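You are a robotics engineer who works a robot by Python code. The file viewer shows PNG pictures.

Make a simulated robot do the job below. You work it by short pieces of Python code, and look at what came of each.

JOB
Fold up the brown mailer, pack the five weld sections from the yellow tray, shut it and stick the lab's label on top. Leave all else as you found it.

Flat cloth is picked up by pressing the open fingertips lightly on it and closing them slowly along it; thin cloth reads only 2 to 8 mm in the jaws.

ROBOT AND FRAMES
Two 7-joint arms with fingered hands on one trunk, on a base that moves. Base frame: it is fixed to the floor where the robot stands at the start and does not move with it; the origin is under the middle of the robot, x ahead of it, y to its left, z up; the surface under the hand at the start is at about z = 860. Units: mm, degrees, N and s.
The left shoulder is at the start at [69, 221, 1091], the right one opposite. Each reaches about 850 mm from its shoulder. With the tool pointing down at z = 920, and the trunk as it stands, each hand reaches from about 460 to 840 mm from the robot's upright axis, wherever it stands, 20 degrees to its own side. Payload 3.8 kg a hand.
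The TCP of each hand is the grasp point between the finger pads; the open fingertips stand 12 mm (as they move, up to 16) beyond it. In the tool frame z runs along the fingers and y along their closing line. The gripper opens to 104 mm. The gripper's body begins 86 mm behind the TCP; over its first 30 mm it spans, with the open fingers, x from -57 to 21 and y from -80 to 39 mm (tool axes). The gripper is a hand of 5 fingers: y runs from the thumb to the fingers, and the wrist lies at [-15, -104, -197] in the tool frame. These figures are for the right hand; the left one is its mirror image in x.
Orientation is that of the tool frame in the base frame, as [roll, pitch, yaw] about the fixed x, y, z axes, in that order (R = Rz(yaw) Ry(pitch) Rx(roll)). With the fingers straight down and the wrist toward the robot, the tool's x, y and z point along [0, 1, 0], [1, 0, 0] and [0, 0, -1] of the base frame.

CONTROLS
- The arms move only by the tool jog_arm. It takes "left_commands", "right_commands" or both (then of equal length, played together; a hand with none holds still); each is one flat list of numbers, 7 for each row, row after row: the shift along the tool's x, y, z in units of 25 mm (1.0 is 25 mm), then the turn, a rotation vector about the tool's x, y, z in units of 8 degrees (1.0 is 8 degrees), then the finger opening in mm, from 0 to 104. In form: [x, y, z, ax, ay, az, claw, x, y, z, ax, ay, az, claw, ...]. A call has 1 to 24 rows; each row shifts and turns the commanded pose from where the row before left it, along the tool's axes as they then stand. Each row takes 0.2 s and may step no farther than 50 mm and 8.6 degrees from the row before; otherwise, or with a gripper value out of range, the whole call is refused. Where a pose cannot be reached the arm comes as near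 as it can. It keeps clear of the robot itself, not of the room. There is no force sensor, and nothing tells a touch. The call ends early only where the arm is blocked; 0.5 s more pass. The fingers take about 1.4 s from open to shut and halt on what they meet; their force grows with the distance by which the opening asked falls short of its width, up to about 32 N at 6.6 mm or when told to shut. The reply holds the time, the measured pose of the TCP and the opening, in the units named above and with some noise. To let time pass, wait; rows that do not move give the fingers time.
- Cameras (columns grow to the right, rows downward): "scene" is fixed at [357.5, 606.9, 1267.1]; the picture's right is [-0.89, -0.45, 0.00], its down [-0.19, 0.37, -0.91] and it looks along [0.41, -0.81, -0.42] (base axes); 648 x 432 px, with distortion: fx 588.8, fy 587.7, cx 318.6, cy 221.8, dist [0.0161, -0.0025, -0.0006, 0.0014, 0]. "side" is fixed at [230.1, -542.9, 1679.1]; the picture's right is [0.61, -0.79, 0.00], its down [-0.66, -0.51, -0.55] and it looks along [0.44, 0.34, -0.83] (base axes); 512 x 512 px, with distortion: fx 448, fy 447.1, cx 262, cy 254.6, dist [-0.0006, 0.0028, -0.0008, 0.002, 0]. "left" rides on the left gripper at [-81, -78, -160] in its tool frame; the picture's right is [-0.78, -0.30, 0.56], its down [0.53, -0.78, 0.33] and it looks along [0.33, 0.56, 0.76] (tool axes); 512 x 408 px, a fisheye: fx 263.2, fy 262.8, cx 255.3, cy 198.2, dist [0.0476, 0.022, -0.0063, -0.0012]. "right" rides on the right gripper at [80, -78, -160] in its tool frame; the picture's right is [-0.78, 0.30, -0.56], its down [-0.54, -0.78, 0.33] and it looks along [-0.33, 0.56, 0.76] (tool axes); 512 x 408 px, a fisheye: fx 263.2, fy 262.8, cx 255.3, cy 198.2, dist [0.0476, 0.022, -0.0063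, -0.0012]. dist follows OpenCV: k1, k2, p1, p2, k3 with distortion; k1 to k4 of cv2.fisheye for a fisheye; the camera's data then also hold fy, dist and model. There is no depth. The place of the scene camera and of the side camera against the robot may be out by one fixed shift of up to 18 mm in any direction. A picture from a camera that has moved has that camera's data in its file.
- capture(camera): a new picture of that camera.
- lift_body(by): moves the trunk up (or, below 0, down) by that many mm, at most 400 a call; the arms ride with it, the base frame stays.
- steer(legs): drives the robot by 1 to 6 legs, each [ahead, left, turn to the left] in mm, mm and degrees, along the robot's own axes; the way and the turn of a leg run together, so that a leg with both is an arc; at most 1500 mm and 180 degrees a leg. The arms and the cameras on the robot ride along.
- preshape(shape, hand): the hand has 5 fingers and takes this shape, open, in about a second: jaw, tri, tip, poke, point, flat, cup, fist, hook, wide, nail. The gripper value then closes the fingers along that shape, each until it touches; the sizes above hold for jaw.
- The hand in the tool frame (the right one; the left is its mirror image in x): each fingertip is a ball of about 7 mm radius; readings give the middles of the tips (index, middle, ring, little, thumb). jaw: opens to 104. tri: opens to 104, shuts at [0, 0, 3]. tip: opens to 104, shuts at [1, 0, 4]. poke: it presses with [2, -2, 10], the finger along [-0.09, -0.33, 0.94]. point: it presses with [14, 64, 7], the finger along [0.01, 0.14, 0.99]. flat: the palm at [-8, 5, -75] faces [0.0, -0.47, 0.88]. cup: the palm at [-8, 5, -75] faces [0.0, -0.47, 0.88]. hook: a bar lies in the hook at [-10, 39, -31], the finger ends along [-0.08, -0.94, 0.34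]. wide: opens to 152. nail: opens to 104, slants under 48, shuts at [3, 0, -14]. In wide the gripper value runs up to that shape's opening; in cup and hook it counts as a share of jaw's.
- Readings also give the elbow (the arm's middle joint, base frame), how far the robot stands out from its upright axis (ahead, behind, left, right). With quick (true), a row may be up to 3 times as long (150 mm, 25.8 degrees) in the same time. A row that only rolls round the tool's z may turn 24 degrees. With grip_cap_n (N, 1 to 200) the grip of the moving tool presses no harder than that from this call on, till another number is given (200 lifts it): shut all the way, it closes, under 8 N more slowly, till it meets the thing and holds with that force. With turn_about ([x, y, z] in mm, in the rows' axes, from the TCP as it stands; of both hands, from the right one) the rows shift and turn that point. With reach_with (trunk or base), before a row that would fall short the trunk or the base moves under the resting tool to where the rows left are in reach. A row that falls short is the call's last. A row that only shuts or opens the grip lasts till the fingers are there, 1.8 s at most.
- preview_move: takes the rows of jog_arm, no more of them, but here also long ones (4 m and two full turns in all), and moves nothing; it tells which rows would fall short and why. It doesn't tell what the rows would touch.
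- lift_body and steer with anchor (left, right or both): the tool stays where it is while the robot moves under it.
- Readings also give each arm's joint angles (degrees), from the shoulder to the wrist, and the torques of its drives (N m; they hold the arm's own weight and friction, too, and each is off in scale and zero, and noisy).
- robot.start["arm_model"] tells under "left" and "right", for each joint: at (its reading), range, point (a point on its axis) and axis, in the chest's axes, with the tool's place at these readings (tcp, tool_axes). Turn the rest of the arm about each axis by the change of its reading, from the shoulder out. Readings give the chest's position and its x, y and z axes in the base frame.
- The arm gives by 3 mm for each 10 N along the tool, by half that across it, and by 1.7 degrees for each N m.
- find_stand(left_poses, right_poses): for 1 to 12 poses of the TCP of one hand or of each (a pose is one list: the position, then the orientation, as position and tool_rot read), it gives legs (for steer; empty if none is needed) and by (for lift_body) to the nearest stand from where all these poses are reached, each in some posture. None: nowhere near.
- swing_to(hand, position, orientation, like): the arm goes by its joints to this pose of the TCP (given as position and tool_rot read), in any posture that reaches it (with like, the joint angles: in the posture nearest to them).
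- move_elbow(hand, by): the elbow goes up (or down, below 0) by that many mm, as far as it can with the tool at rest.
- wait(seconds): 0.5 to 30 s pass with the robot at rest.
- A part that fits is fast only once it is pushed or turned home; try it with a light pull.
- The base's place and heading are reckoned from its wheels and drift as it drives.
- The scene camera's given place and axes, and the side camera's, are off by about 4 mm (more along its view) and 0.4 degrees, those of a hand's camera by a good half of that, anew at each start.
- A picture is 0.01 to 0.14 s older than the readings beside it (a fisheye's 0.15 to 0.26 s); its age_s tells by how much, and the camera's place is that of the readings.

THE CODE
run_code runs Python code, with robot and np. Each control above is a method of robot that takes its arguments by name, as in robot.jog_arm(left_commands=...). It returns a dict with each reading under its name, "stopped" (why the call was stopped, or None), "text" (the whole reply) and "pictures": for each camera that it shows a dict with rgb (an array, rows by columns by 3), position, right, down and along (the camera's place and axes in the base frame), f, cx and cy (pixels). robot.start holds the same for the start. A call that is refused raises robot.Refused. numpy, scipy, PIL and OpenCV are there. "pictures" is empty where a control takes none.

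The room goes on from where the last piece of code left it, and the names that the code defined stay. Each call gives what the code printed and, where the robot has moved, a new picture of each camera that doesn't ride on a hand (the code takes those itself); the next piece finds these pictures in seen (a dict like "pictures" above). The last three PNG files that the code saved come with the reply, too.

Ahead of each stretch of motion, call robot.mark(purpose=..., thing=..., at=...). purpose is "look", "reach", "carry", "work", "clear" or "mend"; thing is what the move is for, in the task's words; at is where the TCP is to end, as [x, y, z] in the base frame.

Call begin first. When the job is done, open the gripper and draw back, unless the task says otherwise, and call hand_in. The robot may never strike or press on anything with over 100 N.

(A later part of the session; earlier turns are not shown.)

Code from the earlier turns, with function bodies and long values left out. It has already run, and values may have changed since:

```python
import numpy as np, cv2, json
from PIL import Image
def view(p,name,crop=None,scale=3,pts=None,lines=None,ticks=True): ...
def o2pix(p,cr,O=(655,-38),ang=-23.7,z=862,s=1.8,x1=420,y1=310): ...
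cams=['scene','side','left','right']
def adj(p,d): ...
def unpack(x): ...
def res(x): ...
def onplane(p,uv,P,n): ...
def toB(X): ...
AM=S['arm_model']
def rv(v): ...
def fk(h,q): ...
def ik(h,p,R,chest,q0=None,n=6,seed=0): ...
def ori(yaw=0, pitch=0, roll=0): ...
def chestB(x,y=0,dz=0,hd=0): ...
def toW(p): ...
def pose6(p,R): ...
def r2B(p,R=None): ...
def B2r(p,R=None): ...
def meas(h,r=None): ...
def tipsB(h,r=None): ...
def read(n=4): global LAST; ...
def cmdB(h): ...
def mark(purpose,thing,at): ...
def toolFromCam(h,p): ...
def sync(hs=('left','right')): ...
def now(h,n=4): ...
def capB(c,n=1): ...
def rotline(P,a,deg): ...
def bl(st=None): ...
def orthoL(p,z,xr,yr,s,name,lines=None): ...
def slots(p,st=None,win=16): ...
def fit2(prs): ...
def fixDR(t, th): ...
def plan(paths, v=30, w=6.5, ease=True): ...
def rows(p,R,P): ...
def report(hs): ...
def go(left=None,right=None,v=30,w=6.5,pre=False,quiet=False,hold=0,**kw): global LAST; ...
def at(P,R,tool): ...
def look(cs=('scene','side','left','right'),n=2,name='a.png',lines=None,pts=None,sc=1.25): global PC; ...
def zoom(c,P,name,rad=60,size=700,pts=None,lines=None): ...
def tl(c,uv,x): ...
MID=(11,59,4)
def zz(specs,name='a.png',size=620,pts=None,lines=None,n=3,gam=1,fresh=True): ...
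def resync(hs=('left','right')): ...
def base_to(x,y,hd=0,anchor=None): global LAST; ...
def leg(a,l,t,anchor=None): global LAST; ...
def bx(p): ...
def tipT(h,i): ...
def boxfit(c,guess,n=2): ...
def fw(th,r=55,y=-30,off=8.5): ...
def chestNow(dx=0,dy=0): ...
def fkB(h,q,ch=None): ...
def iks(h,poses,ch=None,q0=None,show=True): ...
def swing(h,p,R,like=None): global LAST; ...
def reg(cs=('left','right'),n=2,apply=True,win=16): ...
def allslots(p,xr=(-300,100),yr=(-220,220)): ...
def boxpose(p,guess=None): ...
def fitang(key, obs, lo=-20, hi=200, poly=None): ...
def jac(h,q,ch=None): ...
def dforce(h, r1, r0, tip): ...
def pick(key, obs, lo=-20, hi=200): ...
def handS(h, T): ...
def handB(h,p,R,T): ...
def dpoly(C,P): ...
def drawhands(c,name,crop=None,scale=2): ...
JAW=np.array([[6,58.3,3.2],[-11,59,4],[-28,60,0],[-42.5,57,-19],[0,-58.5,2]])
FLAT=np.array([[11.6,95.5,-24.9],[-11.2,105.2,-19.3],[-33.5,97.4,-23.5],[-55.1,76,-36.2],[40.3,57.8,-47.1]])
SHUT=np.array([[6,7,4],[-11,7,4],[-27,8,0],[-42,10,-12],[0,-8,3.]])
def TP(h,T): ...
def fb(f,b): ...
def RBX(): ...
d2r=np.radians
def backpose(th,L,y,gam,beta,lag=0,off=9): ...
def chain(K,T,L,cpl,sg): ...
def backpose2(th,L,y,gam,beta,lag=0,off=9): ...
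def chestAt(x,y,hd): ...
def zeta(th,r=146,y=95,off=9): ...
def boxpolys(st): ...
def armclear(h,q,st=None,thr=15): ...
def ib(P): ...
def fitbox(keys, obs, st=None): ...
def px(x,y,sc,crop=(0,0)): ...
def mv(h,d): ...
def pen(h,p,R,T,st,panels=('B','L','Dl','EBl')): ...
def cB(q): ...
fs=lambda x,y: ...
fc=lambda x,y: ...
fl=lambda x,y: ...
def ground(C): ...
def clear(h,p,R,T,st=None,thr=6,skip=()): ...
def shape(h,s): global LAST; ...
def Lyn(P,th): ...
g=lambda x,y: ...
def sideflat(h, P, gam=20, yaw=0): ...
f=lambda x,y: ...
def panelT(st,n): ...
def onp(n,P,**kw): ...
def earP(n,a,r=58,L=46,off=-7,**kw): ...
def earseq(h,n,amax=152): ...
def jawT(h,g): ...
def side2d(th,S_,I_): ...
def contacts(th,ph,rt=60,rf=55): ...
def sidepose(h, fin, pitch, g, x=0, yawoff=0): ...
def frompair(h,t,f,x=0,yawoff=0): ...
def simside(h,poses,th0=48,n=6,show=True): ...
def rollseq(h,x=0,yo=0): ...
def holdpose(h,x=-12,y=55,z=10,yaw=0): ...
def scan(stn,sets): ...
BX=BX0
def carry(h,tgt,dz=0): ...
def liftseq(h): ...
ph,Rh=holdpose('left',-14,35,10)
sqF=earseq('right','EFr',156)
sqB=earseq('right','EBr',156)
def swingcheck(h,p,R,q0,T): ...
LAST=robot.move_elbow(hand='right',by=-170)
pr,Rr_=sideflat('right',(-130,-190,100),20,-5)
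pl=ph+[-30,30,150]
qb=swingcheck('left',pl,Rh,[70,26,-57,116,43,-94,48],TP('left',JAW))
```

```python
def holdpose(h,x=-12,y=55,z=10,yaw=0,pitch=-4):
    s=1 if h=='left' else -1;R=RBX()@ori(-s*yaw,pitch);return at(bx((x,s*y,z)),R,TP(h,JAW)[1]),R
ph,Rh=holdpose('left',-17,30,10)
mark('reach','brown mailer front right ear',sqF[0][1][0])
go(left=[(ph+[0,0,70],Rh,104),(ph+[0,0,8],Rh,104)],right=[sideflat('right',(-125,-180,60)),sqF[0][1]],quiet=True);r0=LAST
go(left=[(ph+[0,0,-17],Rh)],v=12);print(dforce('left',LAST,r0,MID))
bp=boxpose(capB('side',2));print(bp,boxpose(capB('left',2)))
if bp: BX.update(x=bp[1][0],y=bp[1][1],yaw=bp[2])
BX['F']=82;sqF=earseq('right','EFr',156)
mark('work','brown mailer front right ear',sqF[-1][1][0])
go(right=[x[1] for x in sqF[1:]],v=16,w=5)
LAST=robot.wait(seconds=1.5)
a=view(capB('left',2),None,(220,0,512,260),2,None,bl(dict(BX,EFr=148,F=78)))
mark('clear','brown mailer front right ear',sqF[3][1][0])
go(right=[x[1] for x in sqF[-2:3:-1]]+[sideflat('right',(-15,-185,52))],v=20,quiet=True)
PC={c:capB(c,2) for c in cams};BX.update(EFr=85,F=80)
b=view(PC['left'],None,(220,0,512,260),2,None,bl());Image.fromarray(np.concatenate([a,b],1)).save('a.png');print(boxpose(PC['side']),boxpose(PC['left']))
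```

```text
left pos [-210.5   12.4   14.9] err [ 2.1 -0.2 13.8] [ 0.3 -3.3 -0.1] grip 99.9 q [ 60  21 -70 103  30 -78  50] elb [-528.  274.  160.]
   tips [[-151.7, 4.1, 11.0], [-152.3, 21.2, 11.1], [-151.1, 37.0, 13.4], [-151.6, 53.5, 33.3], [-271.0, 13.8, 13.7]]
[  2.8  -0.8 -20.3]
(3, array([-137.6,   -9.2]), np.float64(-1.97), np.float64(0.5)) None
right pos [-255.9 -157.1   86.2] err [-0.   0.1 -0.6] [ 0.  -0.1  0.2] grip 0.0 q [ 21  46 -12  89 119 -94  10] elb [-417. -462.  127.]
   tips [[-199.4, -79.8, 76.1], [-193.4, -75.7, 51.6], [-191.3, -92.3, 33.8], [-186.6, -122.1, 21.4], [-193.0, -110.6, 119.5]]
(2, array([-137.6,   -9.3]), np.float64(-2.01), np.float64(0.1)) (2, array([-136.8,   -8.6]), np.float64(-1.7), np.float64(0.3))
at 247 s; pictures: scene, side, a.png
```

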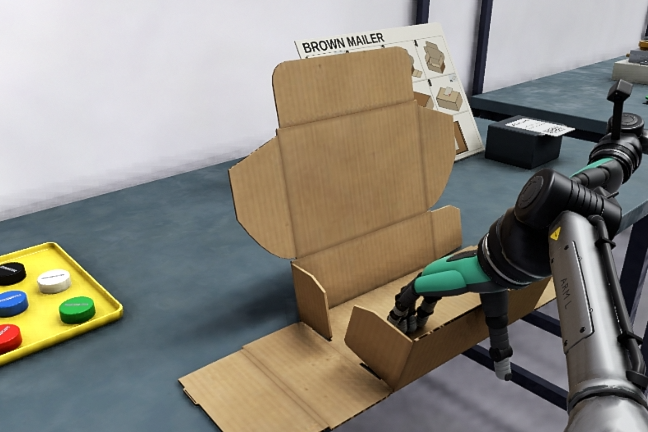

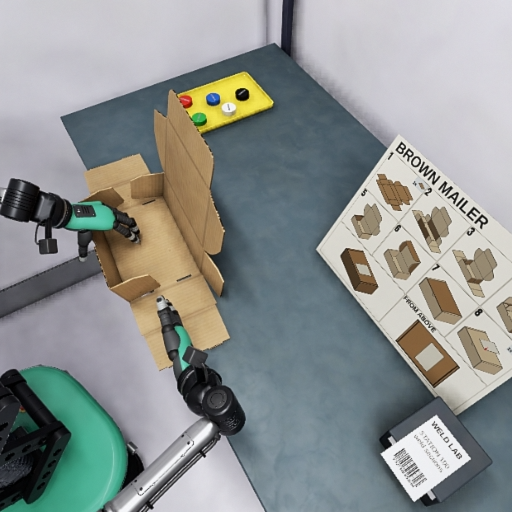

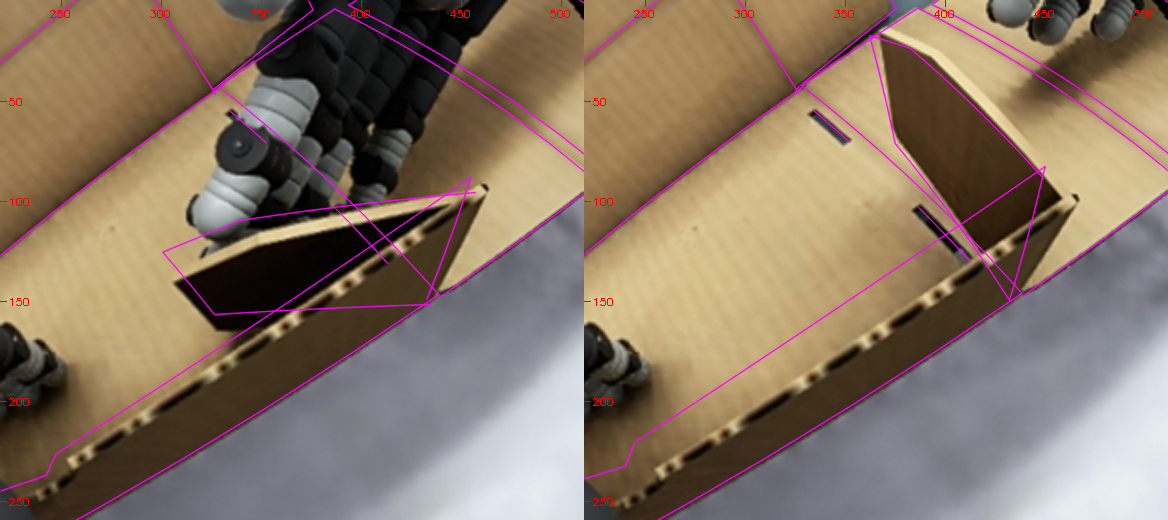

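```python
BX.update(F=71,EFr=82,B=75)
sqB=earseq('right','EBr',160)
mark('reach','brown mailer back right ear',sqB[0][1][0])
go(right=[sideflat('right',(60,-215,50)),sideflat('right',(118,-208,46)),sqB[0][1]],v=26,quiet=True)
mark('work','brown mailer back right ear',sqB[-1][1][0])
go(right=[x[1] for x in sqB[1:]],v=16,w=5)
LAST=robot.wait(seconds=1.5)
a=view(capB('left',2),None,(200,0,492,260),2,None,bl(dict(BX,EBr=150,B=70)))
mark('clear','brown mailer back right ear',sqB[3][1][0])
go(right=[x[1] for x in sqB[-2:3:-1]]+[sideflat('right',(10,-190,56))],v=20,quiet=True)
PC={c:capB(c,2) for c in cams};BX.update(EBr=82,B=68)
b=view(PC['left'],None,(200,0,492,260),2,None,bl());Image.fromarray(np.concatenate([a,b],1)).save('a.png');print(boxpose(PC['side']),boxpose(PC['left']))
view(PC['side'],'b.png',(60,70,280,390),2.6,None,bl())
```

```text
right pos [-171.2 -117.8   89.8] err [-0.9 -0.4  1.3] [ 0.1 -0.4  0.4] grip 0.0 q [ 16  45  -8  94 112 -67  23] elb [-434. -467.  121.]
   tips [[-78.5, -80.2, 80.6], [-78.1, -77.7, 55.0], [-82.8, -93.4, 37.9], [-93.4, -121.6, 25.4], [-93.8, -108.7, 123.5]]
(2, array([-137.6,   -9.3]), np.float64(-2.01), np.float64(0.1)) (2, array([-136.3,   -9.2]), np.float64(-1.75), np.float64(0.2))
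at 256 s; pictures: scene, side, a.png, b.png
```

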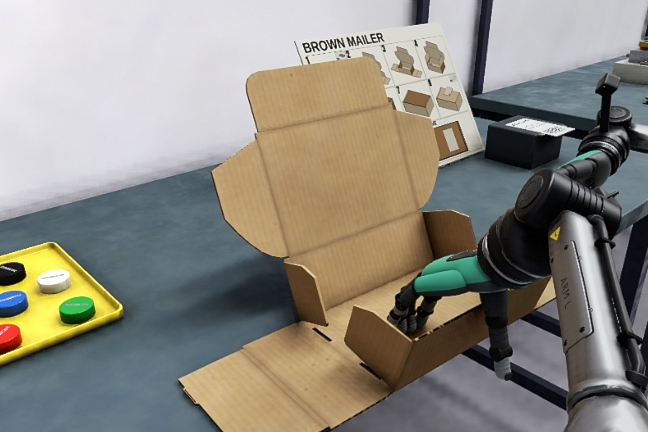

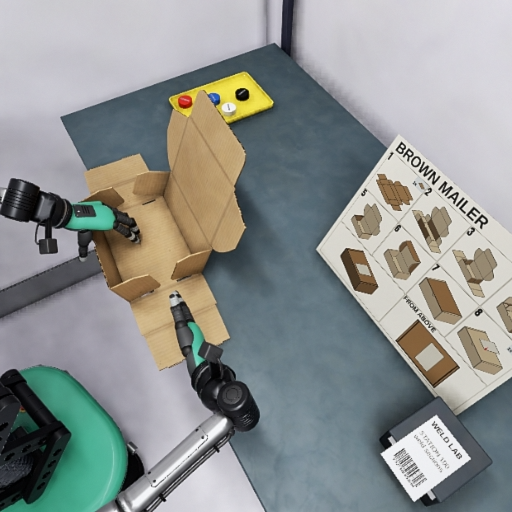

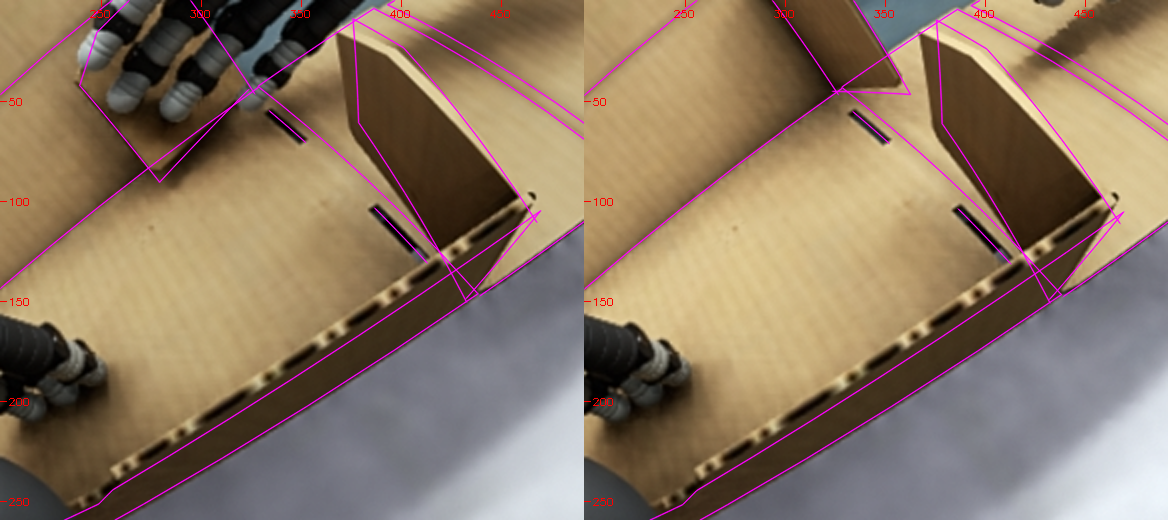

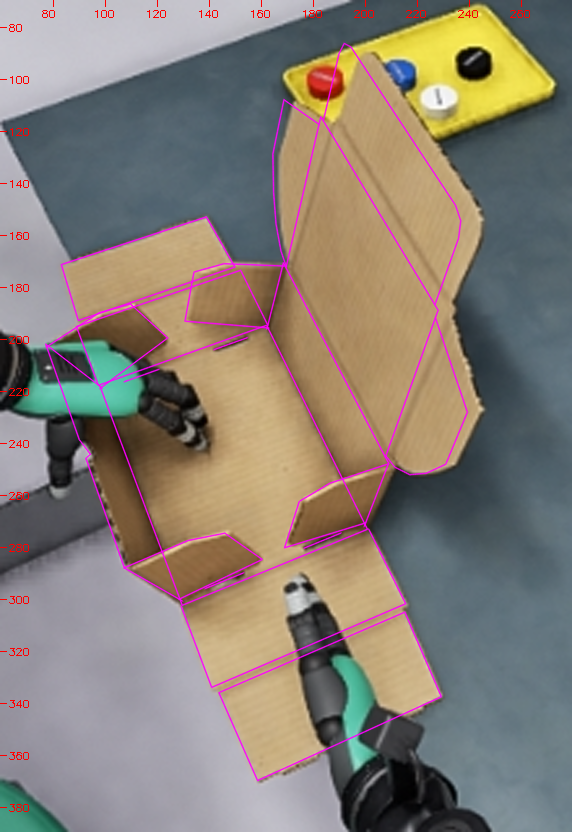

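```python
names=['go','report','resync','cmdB','meas','tipsB','mv','at','ori','fb','RBX','bx','ib','mark','shape','leg','base_to','swing','swingcheck','carry','dforce','fixDR','capB','look','view','zz','zoom','bl','boxpolys','boxpose','fitbox','px','tri','onz','proj','ortho','panelT','onp','fw','earseq','sideflat','backpose2','liftseq','rollseq','sidepose','frompair','contacts','simside','holdpose','ik','iks','fkB','chestNow','chestAt','scan','clear','armclear','pen','handB','dpoly','TP','jawT']
look(lines=bl(),name='a.png')
print(JAW,FLAT,SHUT,sep='\n')
print(cmdB('left'),cmdB('right'))
print(LAST.keys())
```

```text
[[  6.   58.3   3.2]
 [-11.   59.    4. ]
 [-28.   60.    0. ]
 [-42.5  57.  -19. ]
 [  0.  -58.5   2. ]]
[[ 11.6  95.5 -24.9]
 [-11.2 105.2 -19.3]
 [-33.5  97.4 -23.5]
 [-55.1  76.  -36.2]
 [ 40.3  57.8 -47.1]]
[[  6.   7.   4.]
 [-11.   7.   4.]
 [-27.   8.   0.]
 [-42.  10. -12.]
 [  0.  -8.   3.]]
(array([-212.54922223,   12.59136033,    1.10588815]), array([[ 3.57716163e-02,  9.96925600e-01, -6.97118290e-02],
       [ 9.99359991e-01, -3.56844785e-02,  2.49530181e-03],
       [ 9.18841372e-20, -6.97564737e-02, -9.97564050e-01]])) (array([-214.86383346, -261.06508838,   91.34837936]), array([[ 0.01175736,  0.62548784, -0.78014533],
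       [ 0.341818  ,  0.73068406,  0.59098331],
       [ 0.93969262, -0.27361611, -0.20521209]]))
dict_keys(['stopped', 'text', 't', 'left_position', 'left_tool_rot', 'left_grip_width', 'left_shape', 'left_fingertips', 'left_joint angles', 'left_joint torques', 'left_elbow', 'right_position', 'right_tool_rot', 'right_grip_width', 'right_shape', 'right_fingertips', 'right_joint angles', 'right_joint torques', 'right_elbow', "right joints allow a turn about the tool's z of", 'trunk travel left (down, up)', 'robot x, y, heading', 'stands out', 'chest position', 'chest axes', 'pictures'])
at 256 s; pictures: a.png
```

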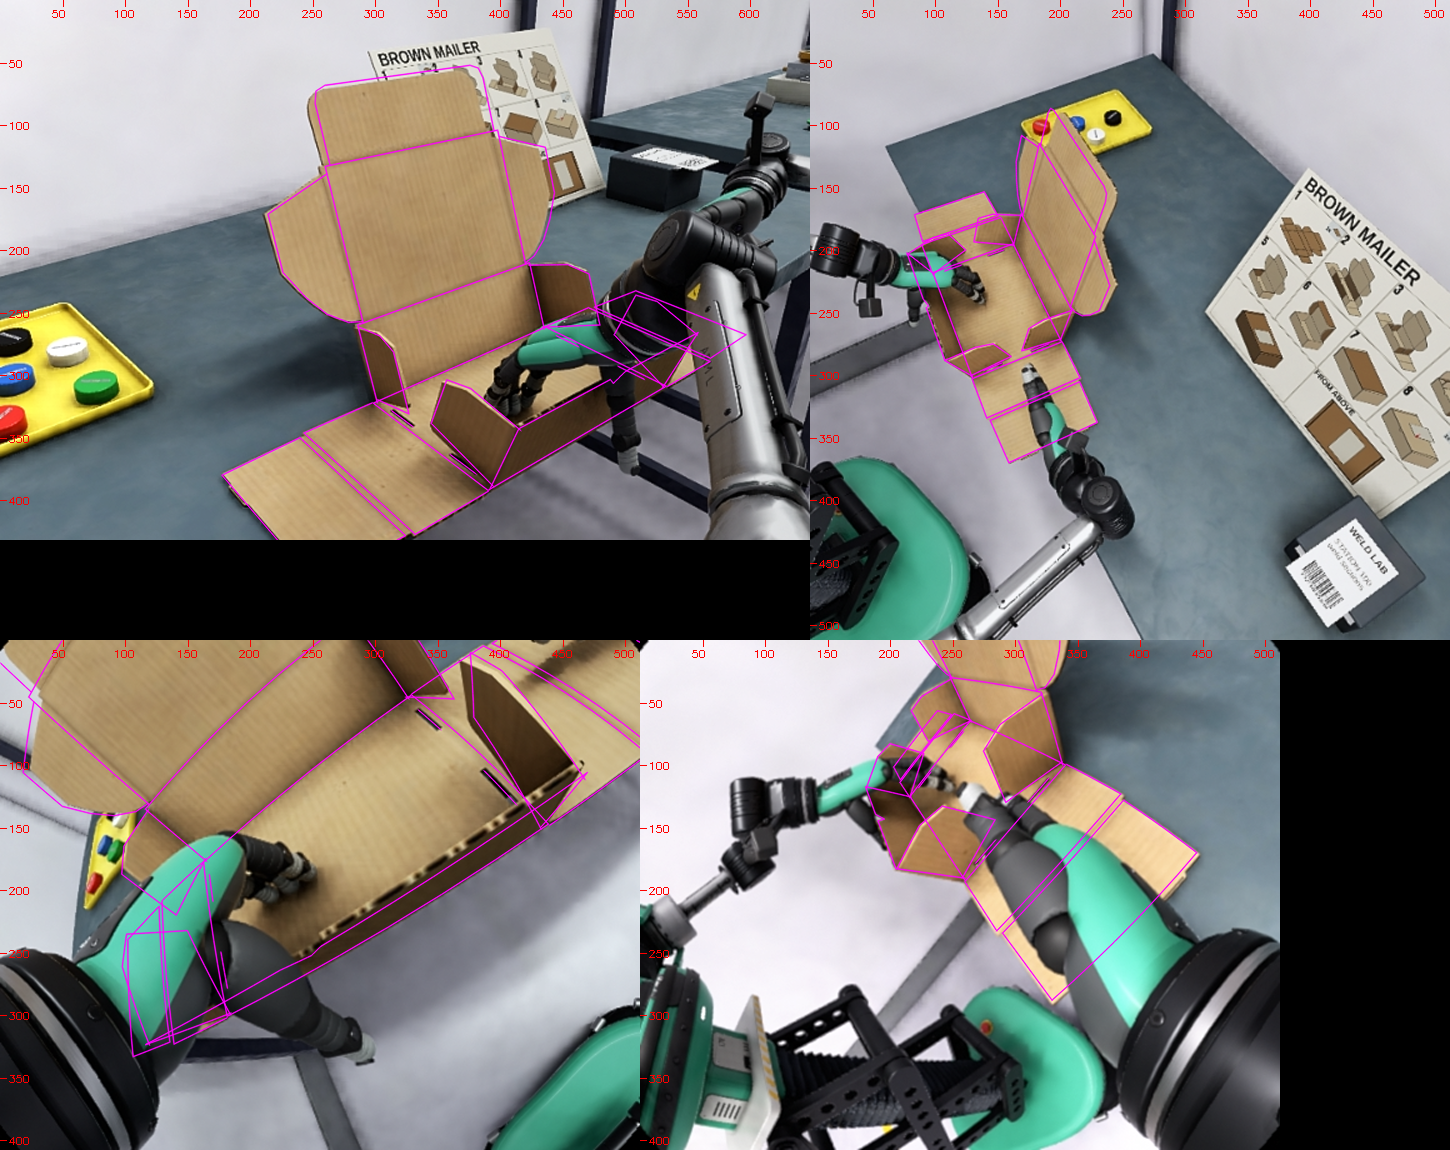

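```python
def backp(h,th,L,y,gam,beta,lag=0,off=9):
    s=1 if h=='left' else -1
    t=d2r(th);e=np.array([np.cos(t),0,np.sin(t)]);n=np.array([-np.sin(t),0,np.cos(t)])
    P=np.array([78.5,s*y,1.5])+e*L-n*off
    f=np.cos(d2r(beta))*(np.array([0,-s,0])*np.cos(d2r(gam))-e*np.sin(d2r(gam)))+n*np.sin(d2r(beta))
    t=d2r(th-lag);R=RBX()@fb(f,[np.sin(t),0,-np.cos(t)]);return at(bx(P),R,TP(h,FLAT)[1]),R
h='right'
print('now',np.round(LAST['right_joint angles']),AM[h]['range'])
ls=liftseq(h);o=iks(h,ls)
for (p,R),(e,q),th in zip(ls,o,(0,0,14,35,60,92)): print(th,clear(h,p,R,TP(h,FLAT),dict(BX,Or=th)),armclear(h,q,dict(BX,Or=th)))
print('nudge')
for Or in(0,48):
  ns=[(backp(h,66,60,170,12,8,0,25),66),(backp(h,66,60,95,12,8,0,18),66),(backp(h,80,60,95,12,8),80),(backp(h,93,60,95,12,8),93)]
  o=iks(h,[n[0] for n in ns])
  for ((p,R),th),(e,q) in zip(ns,o): print(Or,th,clear(h,p,R,TP(h,FLAT),dict(BX,Or=Or,B=th)),'|',armclear(h,q,dict(BX,Or=Or,B=th)))
print('roll');rs=rollseq(h);o=iks(h,rs);simside(h,rs)
zz([('scene',bx((40,0,120)),130),('side',bx((0,0,80)),110)],size=750,lines=bl())
```

```text
now [  8.  56.   3.  84. 126. -92.   6.] [[-66.0, 170.0], [-23.0, 147.0], [-147.0, 147.0], [2.0, 144.0], [-164.0, 164.0], [-115.0, 115.0], [-172.0, 172.0]]
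   0.0 [-51  11  17 141  45 -36 -32] elb [-757. -433.  139.]
   0.0 [-42  13  18 137  45 -41 -28] elb [-724. -435.  112.]
   0.0 [-42  16  21 140  48 -45 -27] elb [-713. -448.  113.]
   0.0 [-36  27  28 134  67 -52 -37] elb [-660. -485.  113.]
   0.0 [-26  38  27 126  80 -62 -43] elb [-592. -508.  117.]
   0.0 [-13  46  19 120  84 -68 -44] elb [-527. -514.  127.]
0  
0 little2/Ir:-3 little3/Ir:-2 ring2/Ir:-1 middle2/Or:2 ring3/Ir:3 middle2/Ir:5 middle3/Or:5 ring1/Ir:6 
14 middle2/Or:-5 index3/Or:-5 middle2/Ir:-4 middle3/Or:-4 ring2/Ir:-4 little2/Ir:-0 ring3/Ir:-0 middle3/Ir:0 ring1/Ir:1 little1/Ir:1 little3/Ir:2 index2/Or:6 ring3/Or:6 
35 index3/Or:-5 index2/Or:-3 middle3/Or:-0 index2/Ir:2 middle2/Or:2 index3/Ir:3 middle2/Ir:3 middle3/Ir:3 middle1/Ir:5 
60 index3/Or:-1 middle3/Or:0 
92 middle3/EFr:-7 index3/EFr:-0 middle3/Or:0 index3/Or:5 
nudge
   43.2 [  68   40  -72   13  162 -113    2] elb [-307. -378.  215.]
   28.8 [  69   32  -71   11  160 -110    4] elb [-299. -338.  212.]
   1.2 [  71   31  -71   11  155 -112  -10] elb [-297. -334.  217.]
   0.0 [ 64  49 -69  45 154 -94 -16] elb [-324. -422.  218.]
0 66  | 
0 66  | 
0 80 ring3/B:0 middle3/B:0 index3/L:1 thumb2/Dr:1 ring3/EBr:2 index3/Dr:2 index2/Dr:2 middle2/B:2 index3/B:2 middle2/EBr:3 middle3/EBr:3 index1/Dr:4 index2/L:4 ring2/EBr:4 ring2/B:4 index2/B:5 | 
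0 93 ring3/B:0 middle3/B:0 index3/L:1 thumb2/Dr:1 ring3/EBr:2 index3/Dr:2 index2/Dr:2 middle2/B:2 index3/B:2 middle2/EBr:3 middle3/EBr:3 index1/Dr:4 index2/L:4 ring2/EBr:4 ring2/B:4 index2/B:5 | 
   43.2 [  68   40  -72   13  162 -113    2] elb [-307. -378.  215.]
   28.8 [  69   32  -71   11  160 -110    4] elb [-299. -338.  212.]
   1.2 [  71   31  -71   11  155 -112  -10] elb [-297. -334.  217.]
   0.0 [ 64  49 -69  45 154 -94 -16] elb [-324. -422.  218.]
48 66  | 
48 66  | 
48 80 ring3/B:0 middle3/B:0 index3/L:1 thumb2/Dr:1 ring3/EBr:2 index3/Dr:2 index2/Dr:2 middle2/B:2 index3/B:2 middle2/EBr:3 middle3/EBr:3 index1/Dr:4 index2/L:4 ring2/EBr:4 ring2/B:4 little3/Or:5 index2/B:5 | 
48 93 thumb1/Ir:-5 little3/Or:-0 ring3/B:0 middle3/B:0 index3/L:1 thumb2/Dr:1 little2/Or:1 ring3/EBr:2 index3/Dr:2 index2/Dr:2 middle2/B:2 index3/B:2 middle2/EBr:3 ring1/Or:3 middle3/EBr:3 palm/Ir:4 index1/Dr:4 index2/L:4 ring2/EBr:4 ring2/B:4 index2/B:5 ring2/Or:6 | 
roll
   0.0 [  6  39  22  83 118 -91 -83] elb [-478. -468.   99.]
   0.0 [  8  36  19  92 118 -84 -74] elb [-472. -454.   92.]
   0.0 [ 11  33  14  95 115 -79 -73] elb [-466. -433.   82.]
   0.0 [ 13  31  10  95 111 -76 -72] elb [-462. -423.   77.]
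   0.0 [ 20  38   0 101  95 -75 -56] elb [-429. -437.  104.]
   0.0 [ 32  39 -14 102  80 -82 -42] elb [-387. -422.  126.]
   0.0 [ 38  39 -21 101  73 -87 -38] elb [-370. -410.  137.]
   0.0 [ 41  38 -25 100  69 -91 -36] elb [-362. -404.  142.]
   0.0 [ 42  38 -26  99  67 -92 -35] elb [-359. -403.  145.]
   0.0 [ 42  39 -27  99  67 -93 -35] elb [-360. -405.  145.]
0 th 48 phi 0  | low 15 thumb3 g 66
1 th 59 phi 23 I:middle2@72 0.7N | low 59 thumb3 g 66
2 th 71 phi 49 I:middle3@52 1.9N | low 63 thumb3 g 66
3 th 72 phi 79 I:middle3@52 3.1N | low 53 thumb3 g 59
4 th 80 phi 93 O:thumb3@66 1.5N I:middle3@56 3.3N | low 58 thumb3 g 59
5 th 91 phi 105 O:thumb3@65 3.6N I:middle3@58 3.7N | low 58 thumb3 g 58
6 th 91 phi 124 O:thumb3@59 5.5N I:middle3@56 4.5N | low 48 middle3 g 51
7 th 91 phi 144 O:thumb3@50 8.4N I:middle3@53 5.6N | low 34 middle3 g 38
8 th 90 phi 160 O:thumb3@45 11.8N I:index3@49 6.7N | low 28 middle3 g 25
9 th 89 phi 171 O:thumb3@42 14.5N I:index3@46 7.8N | low 28 middle3 g 14
at 256 s; pictures: a.png
```

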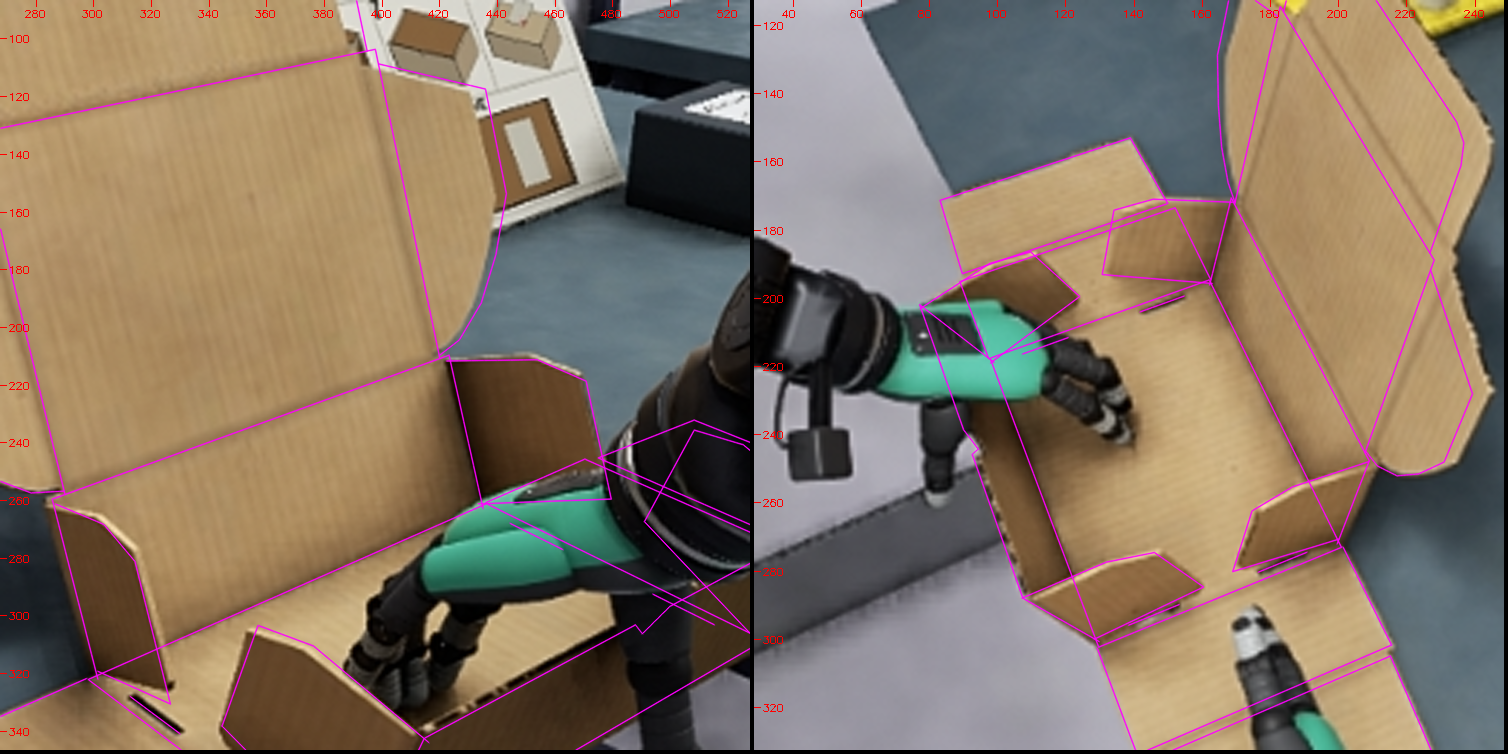

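```python
BX['B']=66
def palmdown(h,P,gam=8,yaw=90):
    s=1 if h=='left' else -1;R=RBX()@ori(-s*yaw,36.87-gam);return at(bx(P),R,TP(h,FLAT)[1]),R
h='right';T=TP(h,FLAT)
es=[((35,-150,108),66),((50,-100,104),66),((48,-100,89),68),((34,-100,82),80),((18,-100,71),92),((22,-112,96),82),((-40,-175,80),82)]
ps=[palmdown(h,P) for P,_ in es];o=iks(h,ps)
for (p,R),(e,q),(P,b) in zip(ps,o,es): print(b,clear(h,p,R,T,dict(BX,B=b),8),'|',armclear(h,q,dict(BX,B=b)))
print('left thumb');print(ib(tipsB('left')).round(1))
for g in (104,90,80,70,60):
    R=cmdB('left')[1];p=at(bx((-17,30,10)),R,jawT('left',g)[1]);print(g,[clear('left',p,R,jawT('left',g),dict(BX,F=f),8,skip=('base',)) for f in(72,90)])
```

```text
0.0 [ 16  45   7  84 106 -83 -75] elb [-438. -471.  123.]
   0.0 [ 23  41   1  82 102 -80 -73] elb [-417. -445.  117.]
   0.0 [ 22  40   0  81 102 -79 -75] elb [-420. -443.  113.]
   0.0 [ 18  40   2  85 102 -78 -74] elb [-433. -448.  108.]
   0.0 [ 14  40   3  88 102 -77 -75] elb [-449. -453.  103.]
   0.0 [ 14  42   5  89 103 -79 -73] elb [-444. -461.  111.]
   0.0 [ -5  40  21  98 106 -83 -77] elb [-515. -487.  103.]
66  | 
66  | 
68 middle2/EBr:-4 ring2/EBr:-2 ring3/EBr:-2 index2/EBr:-0 middle3/EBr:-0 index3/EBr:0 | 
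80 ring2/EBr:-4 ring3/EBr:-4 middle2/EBr:-4 middle3/EBr:-1 index2/EBr:2 index3/EBr:2 little3/EBr:5 little3/Dr:8 | 
92 ring2/EBr:-7 ring3/EBr:-6 middle2/EBr:-4 middle3/EBr:-1 little3/EBr:4 index2/EBr:6 index3/EBr:7 | 
82 ring3/EBr:8 | 
82  | 
left thumb
[[ -16.9   12.9   10.6]
 [ -17.    30.3    9.5]
 [ -17.6   45.8   12.7]
 [ -18.8   62.4   32.6]
 [-136.6   18.2   12.7]]
104 ['thumb1/F:-6 thumb2/F:2 middle3/table:3 index3/table:4 ring3/table:7', 'middle3/table:3 index3/table:4 ring3/table:7']
90 ['thumb1/F:-9 thumb2/F:-4 middle3/table:3 index3/table:4 ring3/table:7', 'middle3/table:3 index3/table:4 thumb1/F:6 ring3/table:7']
80 ['thumb1/F:-11 thumb2/F:-9 middle3/table:3 index3/table:4 ring3/table:7', 'thumb1/F:3 middle3/table:3 index3/table:4 ring3/table:7']
70 ['thumb2/F:-11 thumb1/F:-11 thumb3/F:2 middle3/table:3 index3/table:4 ring3/table:7', 'thumb1/F:-1 middle3/table:3 index3/table:4 ring3/table:7']
60 ['thumb2/F:-11 thumb1/F:-5 thumb3/F:-4 middle3/table:3 index3/table:3 ring3/table:7', 'thumb1/F:-6 thumb3/F:3 thumb2/F:3 middle3/table:3 index3/table:3 ring3/table:7']
at 256 s; pictures: none, as the robot has not moved
```

```python
h='right';T=TP(h,FLAT)
es=[((30,-160,108),66,72),((50,-100,104),66,72),((48,-100,89),68,72),((34,-100,82),80,72),((20,-100,72),92,72),((10,-100,100),82,72),((-38,-100,102),82,72),((-38,-100,87),82,74),((-22,-100,80),82,84),((-7,-100,71),90,91),((-14,-112,98),82,86),((-50,-170,85),82,86)]
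ps=[palmdown(h,P) for P,_,_ in es]
ls=liftseq(h);R=ls[0][1];p0=at(bx((-95,-185,-19)),R,T[1]);p1=at(bx((-108,-190,22)),R,T[1])
ps+=[(p1,R),(p0,R)];es+=[(0,82,86)]*2
o=iks(h,ps,show=False)
for (p,R),(e,q),(P,b,f) in zip(ps,o,es): print(b,f,round(e),clear(h,p,R,T,dict(BX,B=b,F=f),6),'|',armclear(h,q,dict(BX,B=b,F=f)))
W=[(p,R,104) for p,R in ps]
go(right=W,pre=True)
```

```text
66 72 0  | 
66 72 0  | 
68 72 0 middle2/EBr:-4 ring2/EBr:-2 ring3/EBr:-2 index2/EBr:-0 middle3/EBr:-0 index3/EBr:0 | 
80 72 0 ring2/EBr:-4 ring3/EBr:-4 middle2/EBr:-4 middle3/EBr:-1 index2/EBr:2 index3/EBr:2 little3/EBr:5 | 
92 72 0 ring2/EBr:-6 ring3/EBr:-6 middle2/EBr:-4 middle3/EBr:-1 little3/EBr:4 | 
82 72 0  | 
82 72 0  | 
82 74 0 index3/EFr:-3 middle2/EFr:-2 index2/EFr:-1 middle3/EFr:1 ring2/EFr:3 ring3/EFr:3 | 
82 84 0 index3/EFr:-6 index2/EFr:-3 little3/EBr:-1 middle2/EFr:-1 middle3/EFr:2 | 
90 91 0 index3/EFr:-7 index2/EFr:-6 ring2/EBr:-4 ring3/EBr:-4 little3/EBr:0 middle2/EFr:1 middle3/EFr:4 | 
82 86 0  | 
82 86 0  | 
82 86 26  | 
82 86 0  | 
36 rows; right hand would fall short: row 22, 23 (row 22: joint 4 at its end (1 is at the shoulder); short by 4.0 mm and 1.0 degrees; another posture of the arm reaches the last pose; with reach_with the robot looks for a place from which the rows are in reach)
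right fingertips at the last pose, as now bent (base frame): [[349.0, -91.0, 843.0], [364.0, -111.0, 842.0], [359.0, -133.0, 843.0], [341.0, -161.0, 848.0], [300.0, -72.0, 853.0]]
at 256 s; pictures: scene, side
```

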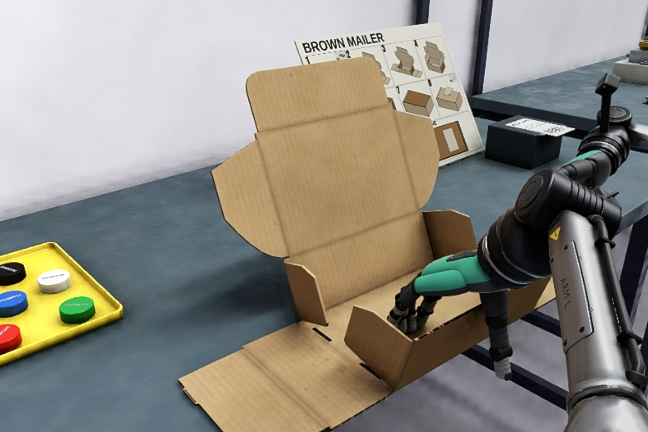

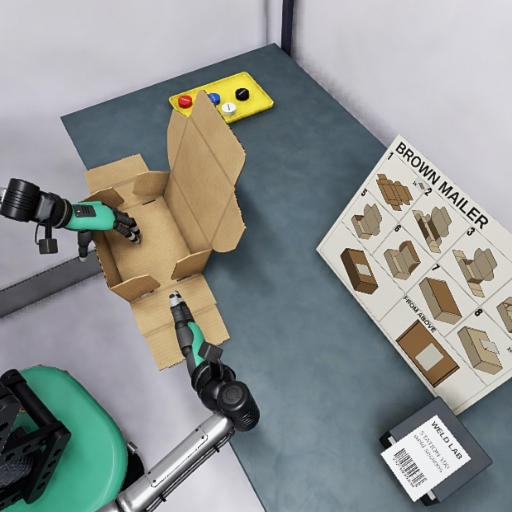

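```python
h='right';T=TP(h,FLAT);q0=[-42,13,18,137,45,-41,-28]
for yw in(38,46,54):
  for gam in(20,10,2):
    s=''
    x0=-79.5-7-5-max(-30*np.cos(d2r(yw))+44*np.sin(d2r(yw)),-9*np.cos(d2r(yw))+22*np.sin(d2r(yw)))
    for P in((x0,-188,15),(x0,-188,-17),(-66,-186,-17)):
        p,R=palmdown(h,P,gam,yw);e,q=ik(h,p,R,chestNow(),q0,n=1);s+=' | e%.0f q4 %.0f %s %s'%(e,q[3],clear(h,p,R,T,BX,3),armclear(h,q))
    print(yw,gam,round(x0),s)
Image.new('RGB',(4,4)).save('a.png')
```

```text
38 20 -98  | e18 q4 142   | e0 q4 141   | e0 q4 138 little2/Ir:-3 little3/Ir:-3 ring2/Ir:-1 ring3/Ir:1 middle2/Or:2 middle3/Or:3 
38 10 -98  | e0 q4 139   | e0 q4 133   | e0 q4 131  
38 2 -98  | e0 q4 133   | e0 q4 126   | e0 q4 124  
46 20 -102  | e4 q4 142   | e0 q4 138   | e0 q4 134 little2/Ir:-8 little3/Ir:-4 ring2/Ir:-3 little1/Ir:-0 ring3/Ir:1 middle2/Or:1 ring1/Ir:3 middle3/Or:3 middle2/Ir:3 
46 10 -102  | e0 q4 136   | e0 q4 130   | e0 q4 127 little2/Ir:3 
46 2 -102  | e0 q4 129   | e0 q4 123   | e0 q4 120  
54 20 -109  | e0 q4 139   | e0 q4 134   | e0 q4 129 little2/Ir:-9 little1/Ir:-8 ring2/Ir:-7 ring1/Ir:-5 little3/Ir:-4 middle2/Ir:1 ring3/Ir:1 middle2/Or:2 middle3/Or:3 
54 10 -109  | e0 q4 132   | e0 q4 127   | e0 q4 122 little1/Ir:-2 little2/Ir:-1 ring1/Ir:1 ring2/Ir:1 
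54 2 -109  | e0 q4 126   | e0 q4 120   | e0 q4 115
at 256 s; pictures: none, as the robot has not moved
```

```python
h='right';T=TP(h,FLAT)
ps=[palmdown(h,P) for P,_,_ in es[:11]]
W=[(p,R,104) for p,R in ps]
mark('work',"mailer's walls, by pressing the right ears down",ps[9][0])
r0=LAST
ok=go(right=W[:5],v=22,hold=1,quiet=True);print(ib(tipsB(h)).round(1).tolist(),dforce(h,LAST,r0,T[1]))
zz([('scene',bx((40,-60,100)),130),('side',bx((0,-40,60)),90)],size=750,lines=bl(dict(BX,B=92)),n=2)
```

```text
[[-4.2, -111.2, 76.1], [18.3, -100.2, 76.4], [39.9, -108.7, 80.3], [62.7, -133.6, 77.1], [-33.6, -156.2, 75.8]] [ 3.2  9.1 -3.9]
at 260 s; pictures: scene, side, a.png
```

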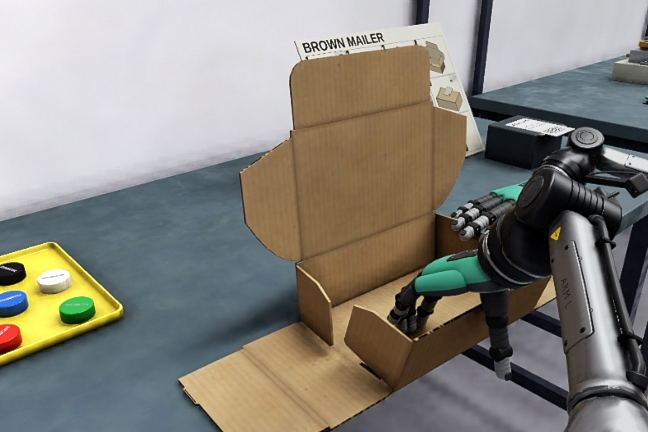

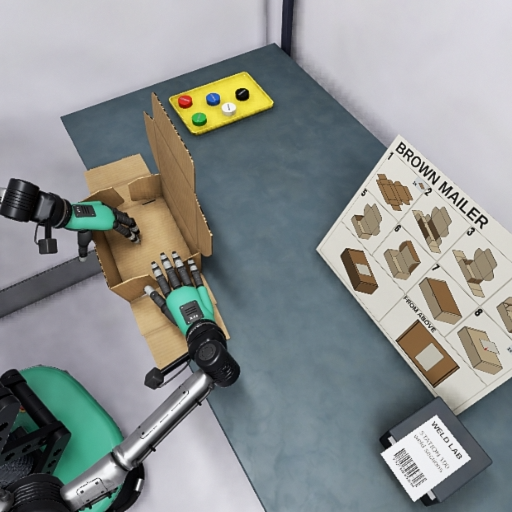

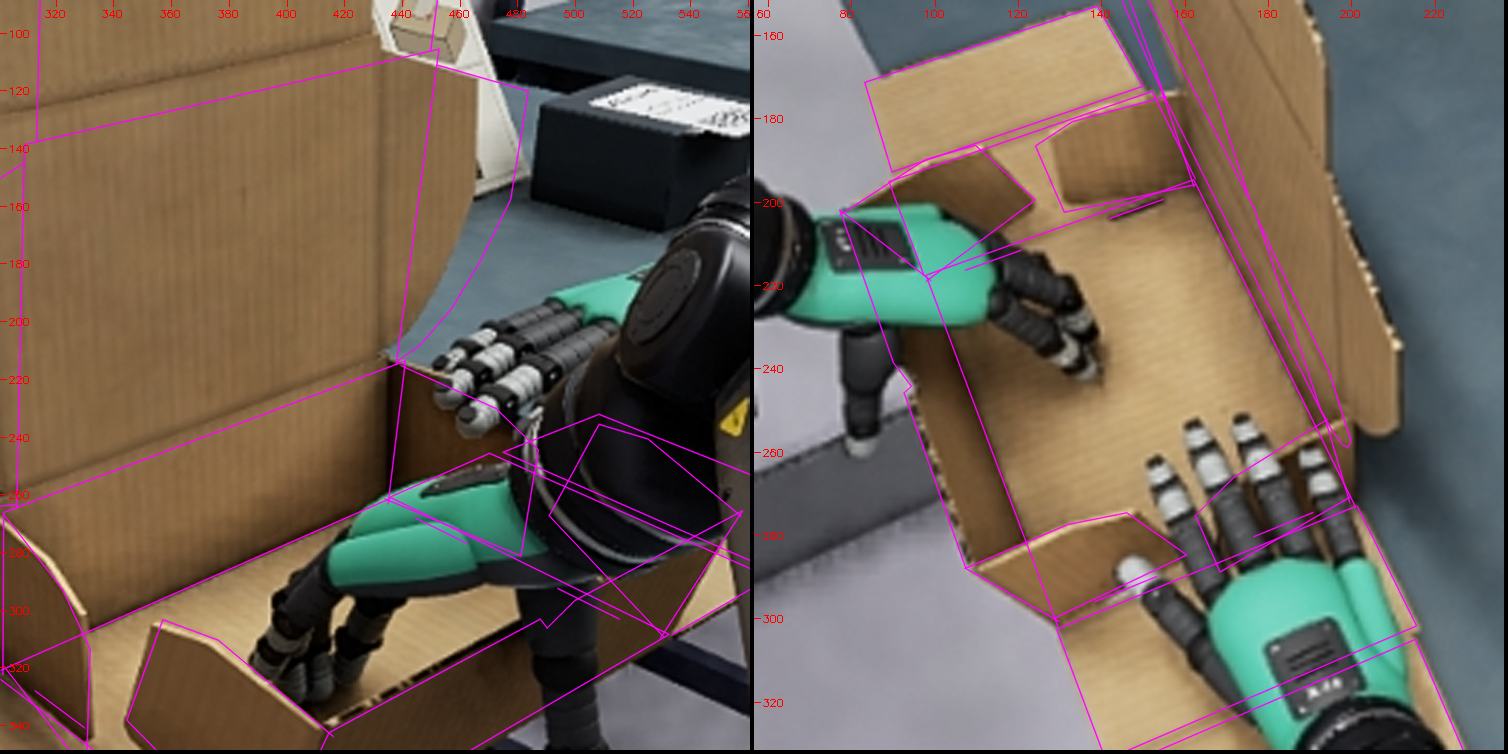

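```python
h='right';T=TP(h,FLAT)
W=[(*palmdown(h,(14,-100,67)),104)]+W[5:9]+[(*palmdown(h,(-6,-100,68)),104),W[10]]
go(right=W,v=24,quiet=True)
W=[(*palmdown(h,(-50,-172,85),8,75),104),(*palmdown(h,(-104,-188,18),8,44),104),(*palmdown(h,(-101,-188,-17),8,44),104)]
mark('reach',"mailer's right side wall",W[-1][0])
go(right=W,v=35);print(ib(tipsB(h)).round(1).tolist())
BX.update(B=81,F=85)
zz([('scene',bx((20,0,100)),150),('side',bx((-20,-60,40)),110),('right',bx((-70,-185,0)),110),('left',bx((0,-110,30)),130)],size=680,lines=bl(),n=2)
```

```text
right pos [-313.1 -241.2  -85.7] err [ 0.9 -0.5 -1. ] [ 0.1 -0.3  0.1] grip 0.0 q [-50  12  19 129  87 -29 -73] elb [-746. -439.  137.]
   tips [[-267.9, -184.0, -16.6], [-244.7, -193.5, -16.5], [-237.0, -216.6, -16.8], [-240.7, -248.6, -17.5], [-321.0, -192.0, -16.9]]
[[-124.2, -179.2, -16.6], [-100.7, -187.9, -16.5], [-92.2, -210.7, -16.8], [-94.8, -242.8, -17.5], [-177.0, -189.0, -16.9]]
at 265 s; pictures: scene, side, a.png
```

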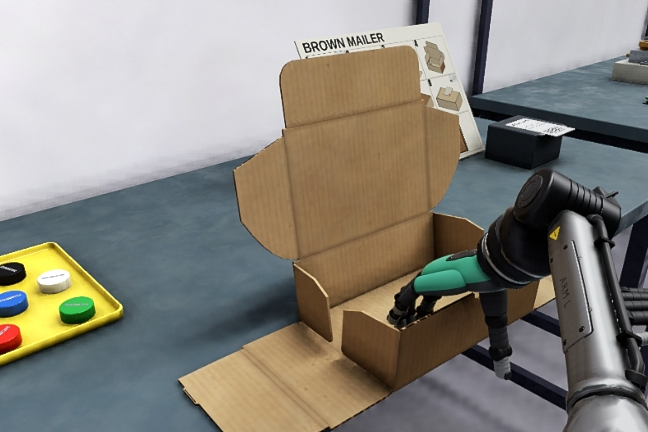

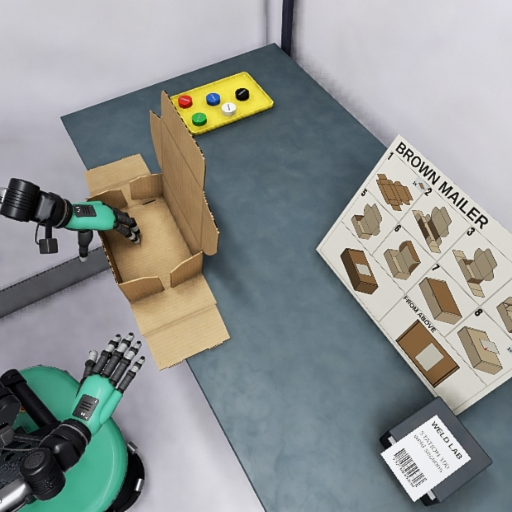

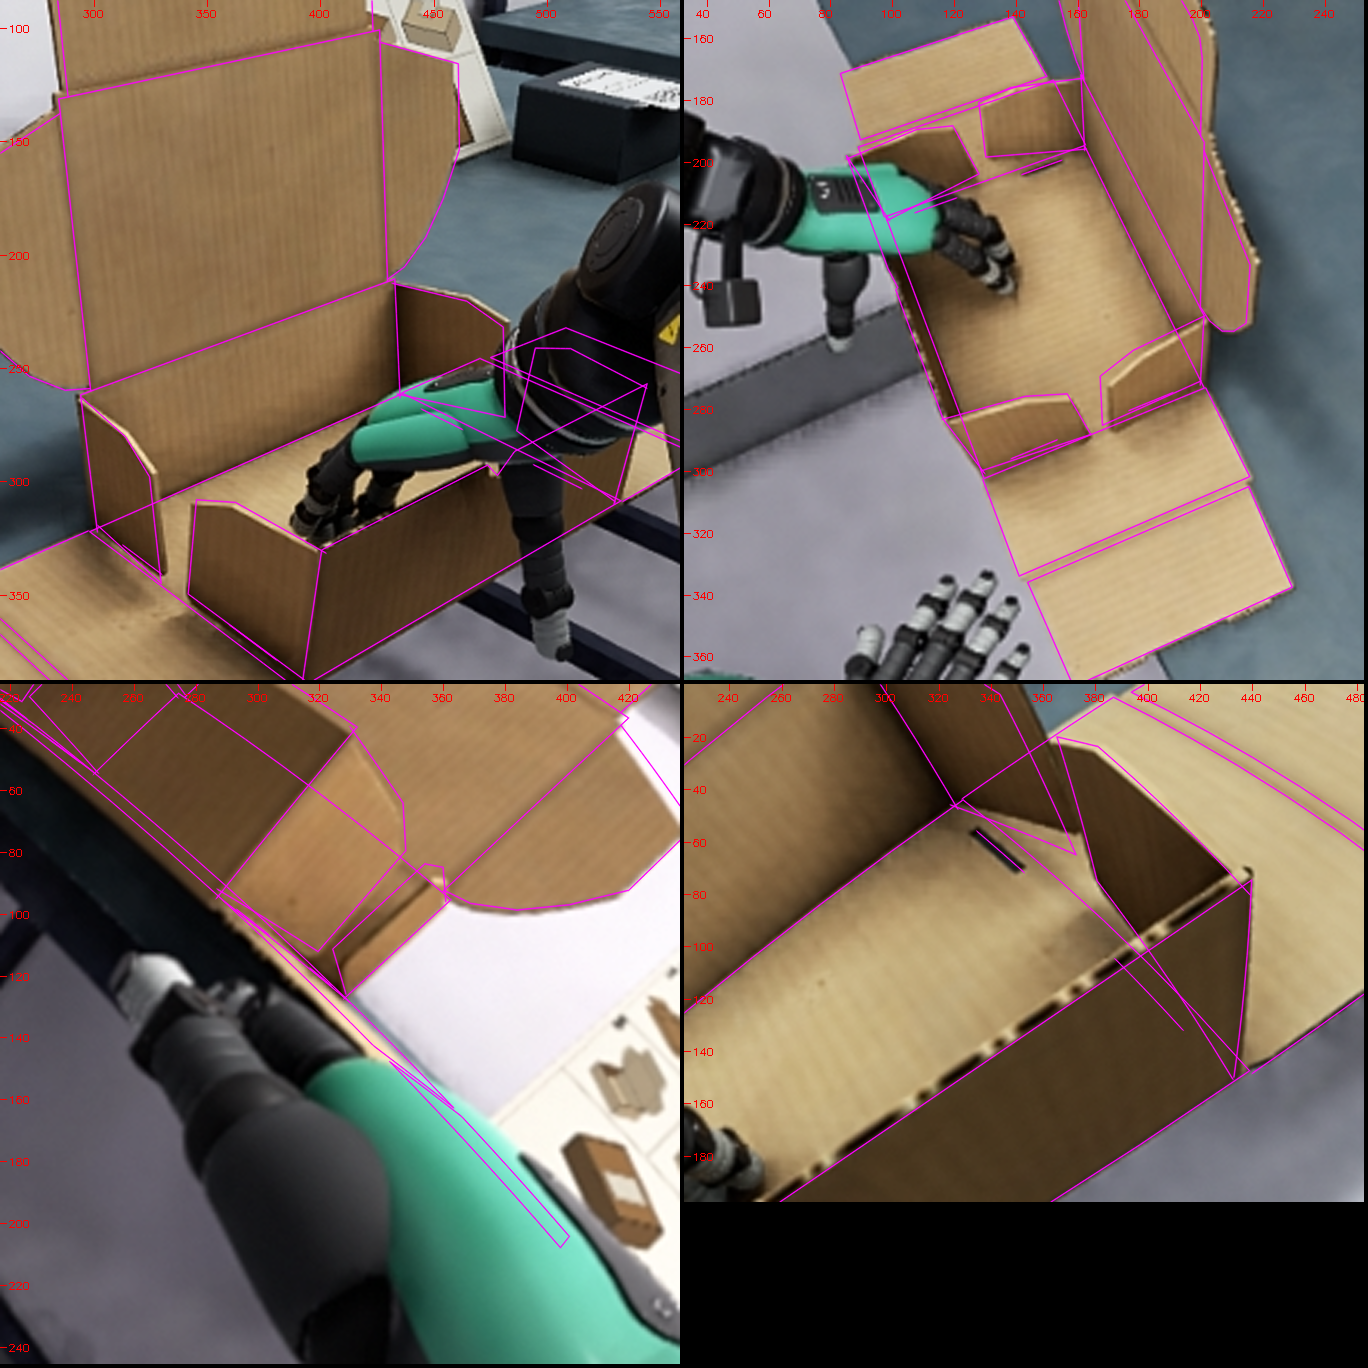

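```python
def liftseq(h,x0=-66):
    s=1 if h=='left' else -1;o=[]
    for th,x,yw,gam,r,off in((0,x0,44,8,63,-17),(14,x0+2,45,10,63,-7),(35,-50,54,16,63,-7),(60,-35,66,21,63,-7),(78,-25,74,24,63,-7),(93,-20,80,25,63,-7)):
        o.append(palmdown(h,onp('O'+h[0],(x,s*(123+r),off),**{'O'+h[0]:th}),gam,yw))
    return o
h='right';ls=liftseq(h);o=iks(h,ls,show=False)
for (p,R),(e,q),th in zip(ls,o,(0,14,35,60,78,93)): print(th,round(e),q[3].round(),clear(h,p,R,TP(h,FLAT),dict(BX,Or=th,EFr=90,EBr=90)),armclear(h,q,dict(BX,Or=th)))
mark('work',"mailer's right side wall",ls[-1][0])
r0=LAST
go(right=[(p,R,104) for p,R in ls],v=22,quiet=True);print(ib(tipsB(h)).round(1).tolist(),dforce(h,LAST,r0,T[1]))
BX.update(Or=90,EFr=90,EBr=90)
zz([('scene',bx((20,-50,100)),150),('side',bx((-20,-60,60)),110),('right',bx((-20,-125,80)),150),('left',bx((0,-110,30)),130)],size=680,lines=bl(),n=2)
```

```text
0 0 126.0 ring2/Ir:5 little2/Ir:5 
14 0 131.0 middle2/Or:-1 middle3/Or:-0 middle2/Ir:1 middle3/Ir:2 index3/Or:2 ring2/Ir:4 ring3/Ir:5 
35 0 131.0 index3/Or:-4 middle3/Or:-0 index2/Or:1 middle2/Or:4 middle2/Ir:4 middle3/Ir:5 
60 0 125.0 index3/Or:-1 middle3/Or:0 
78 0 119.0 middle3/Or:-0 index3/Or:3 
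93 0 114.0 middle3/Or:0 middle3/EFr:1 
[[-45.0, -137.4, 67.5], [-23.4, -132.3, 60.0], [-1.6, -142.7, 70.3], [16.2, -169.9, 76.0], [-81.8, -173.7, 83.1]] [ 2.8 -6.8 13.5]
at 268 s; pictures: scene, side, a.png
```

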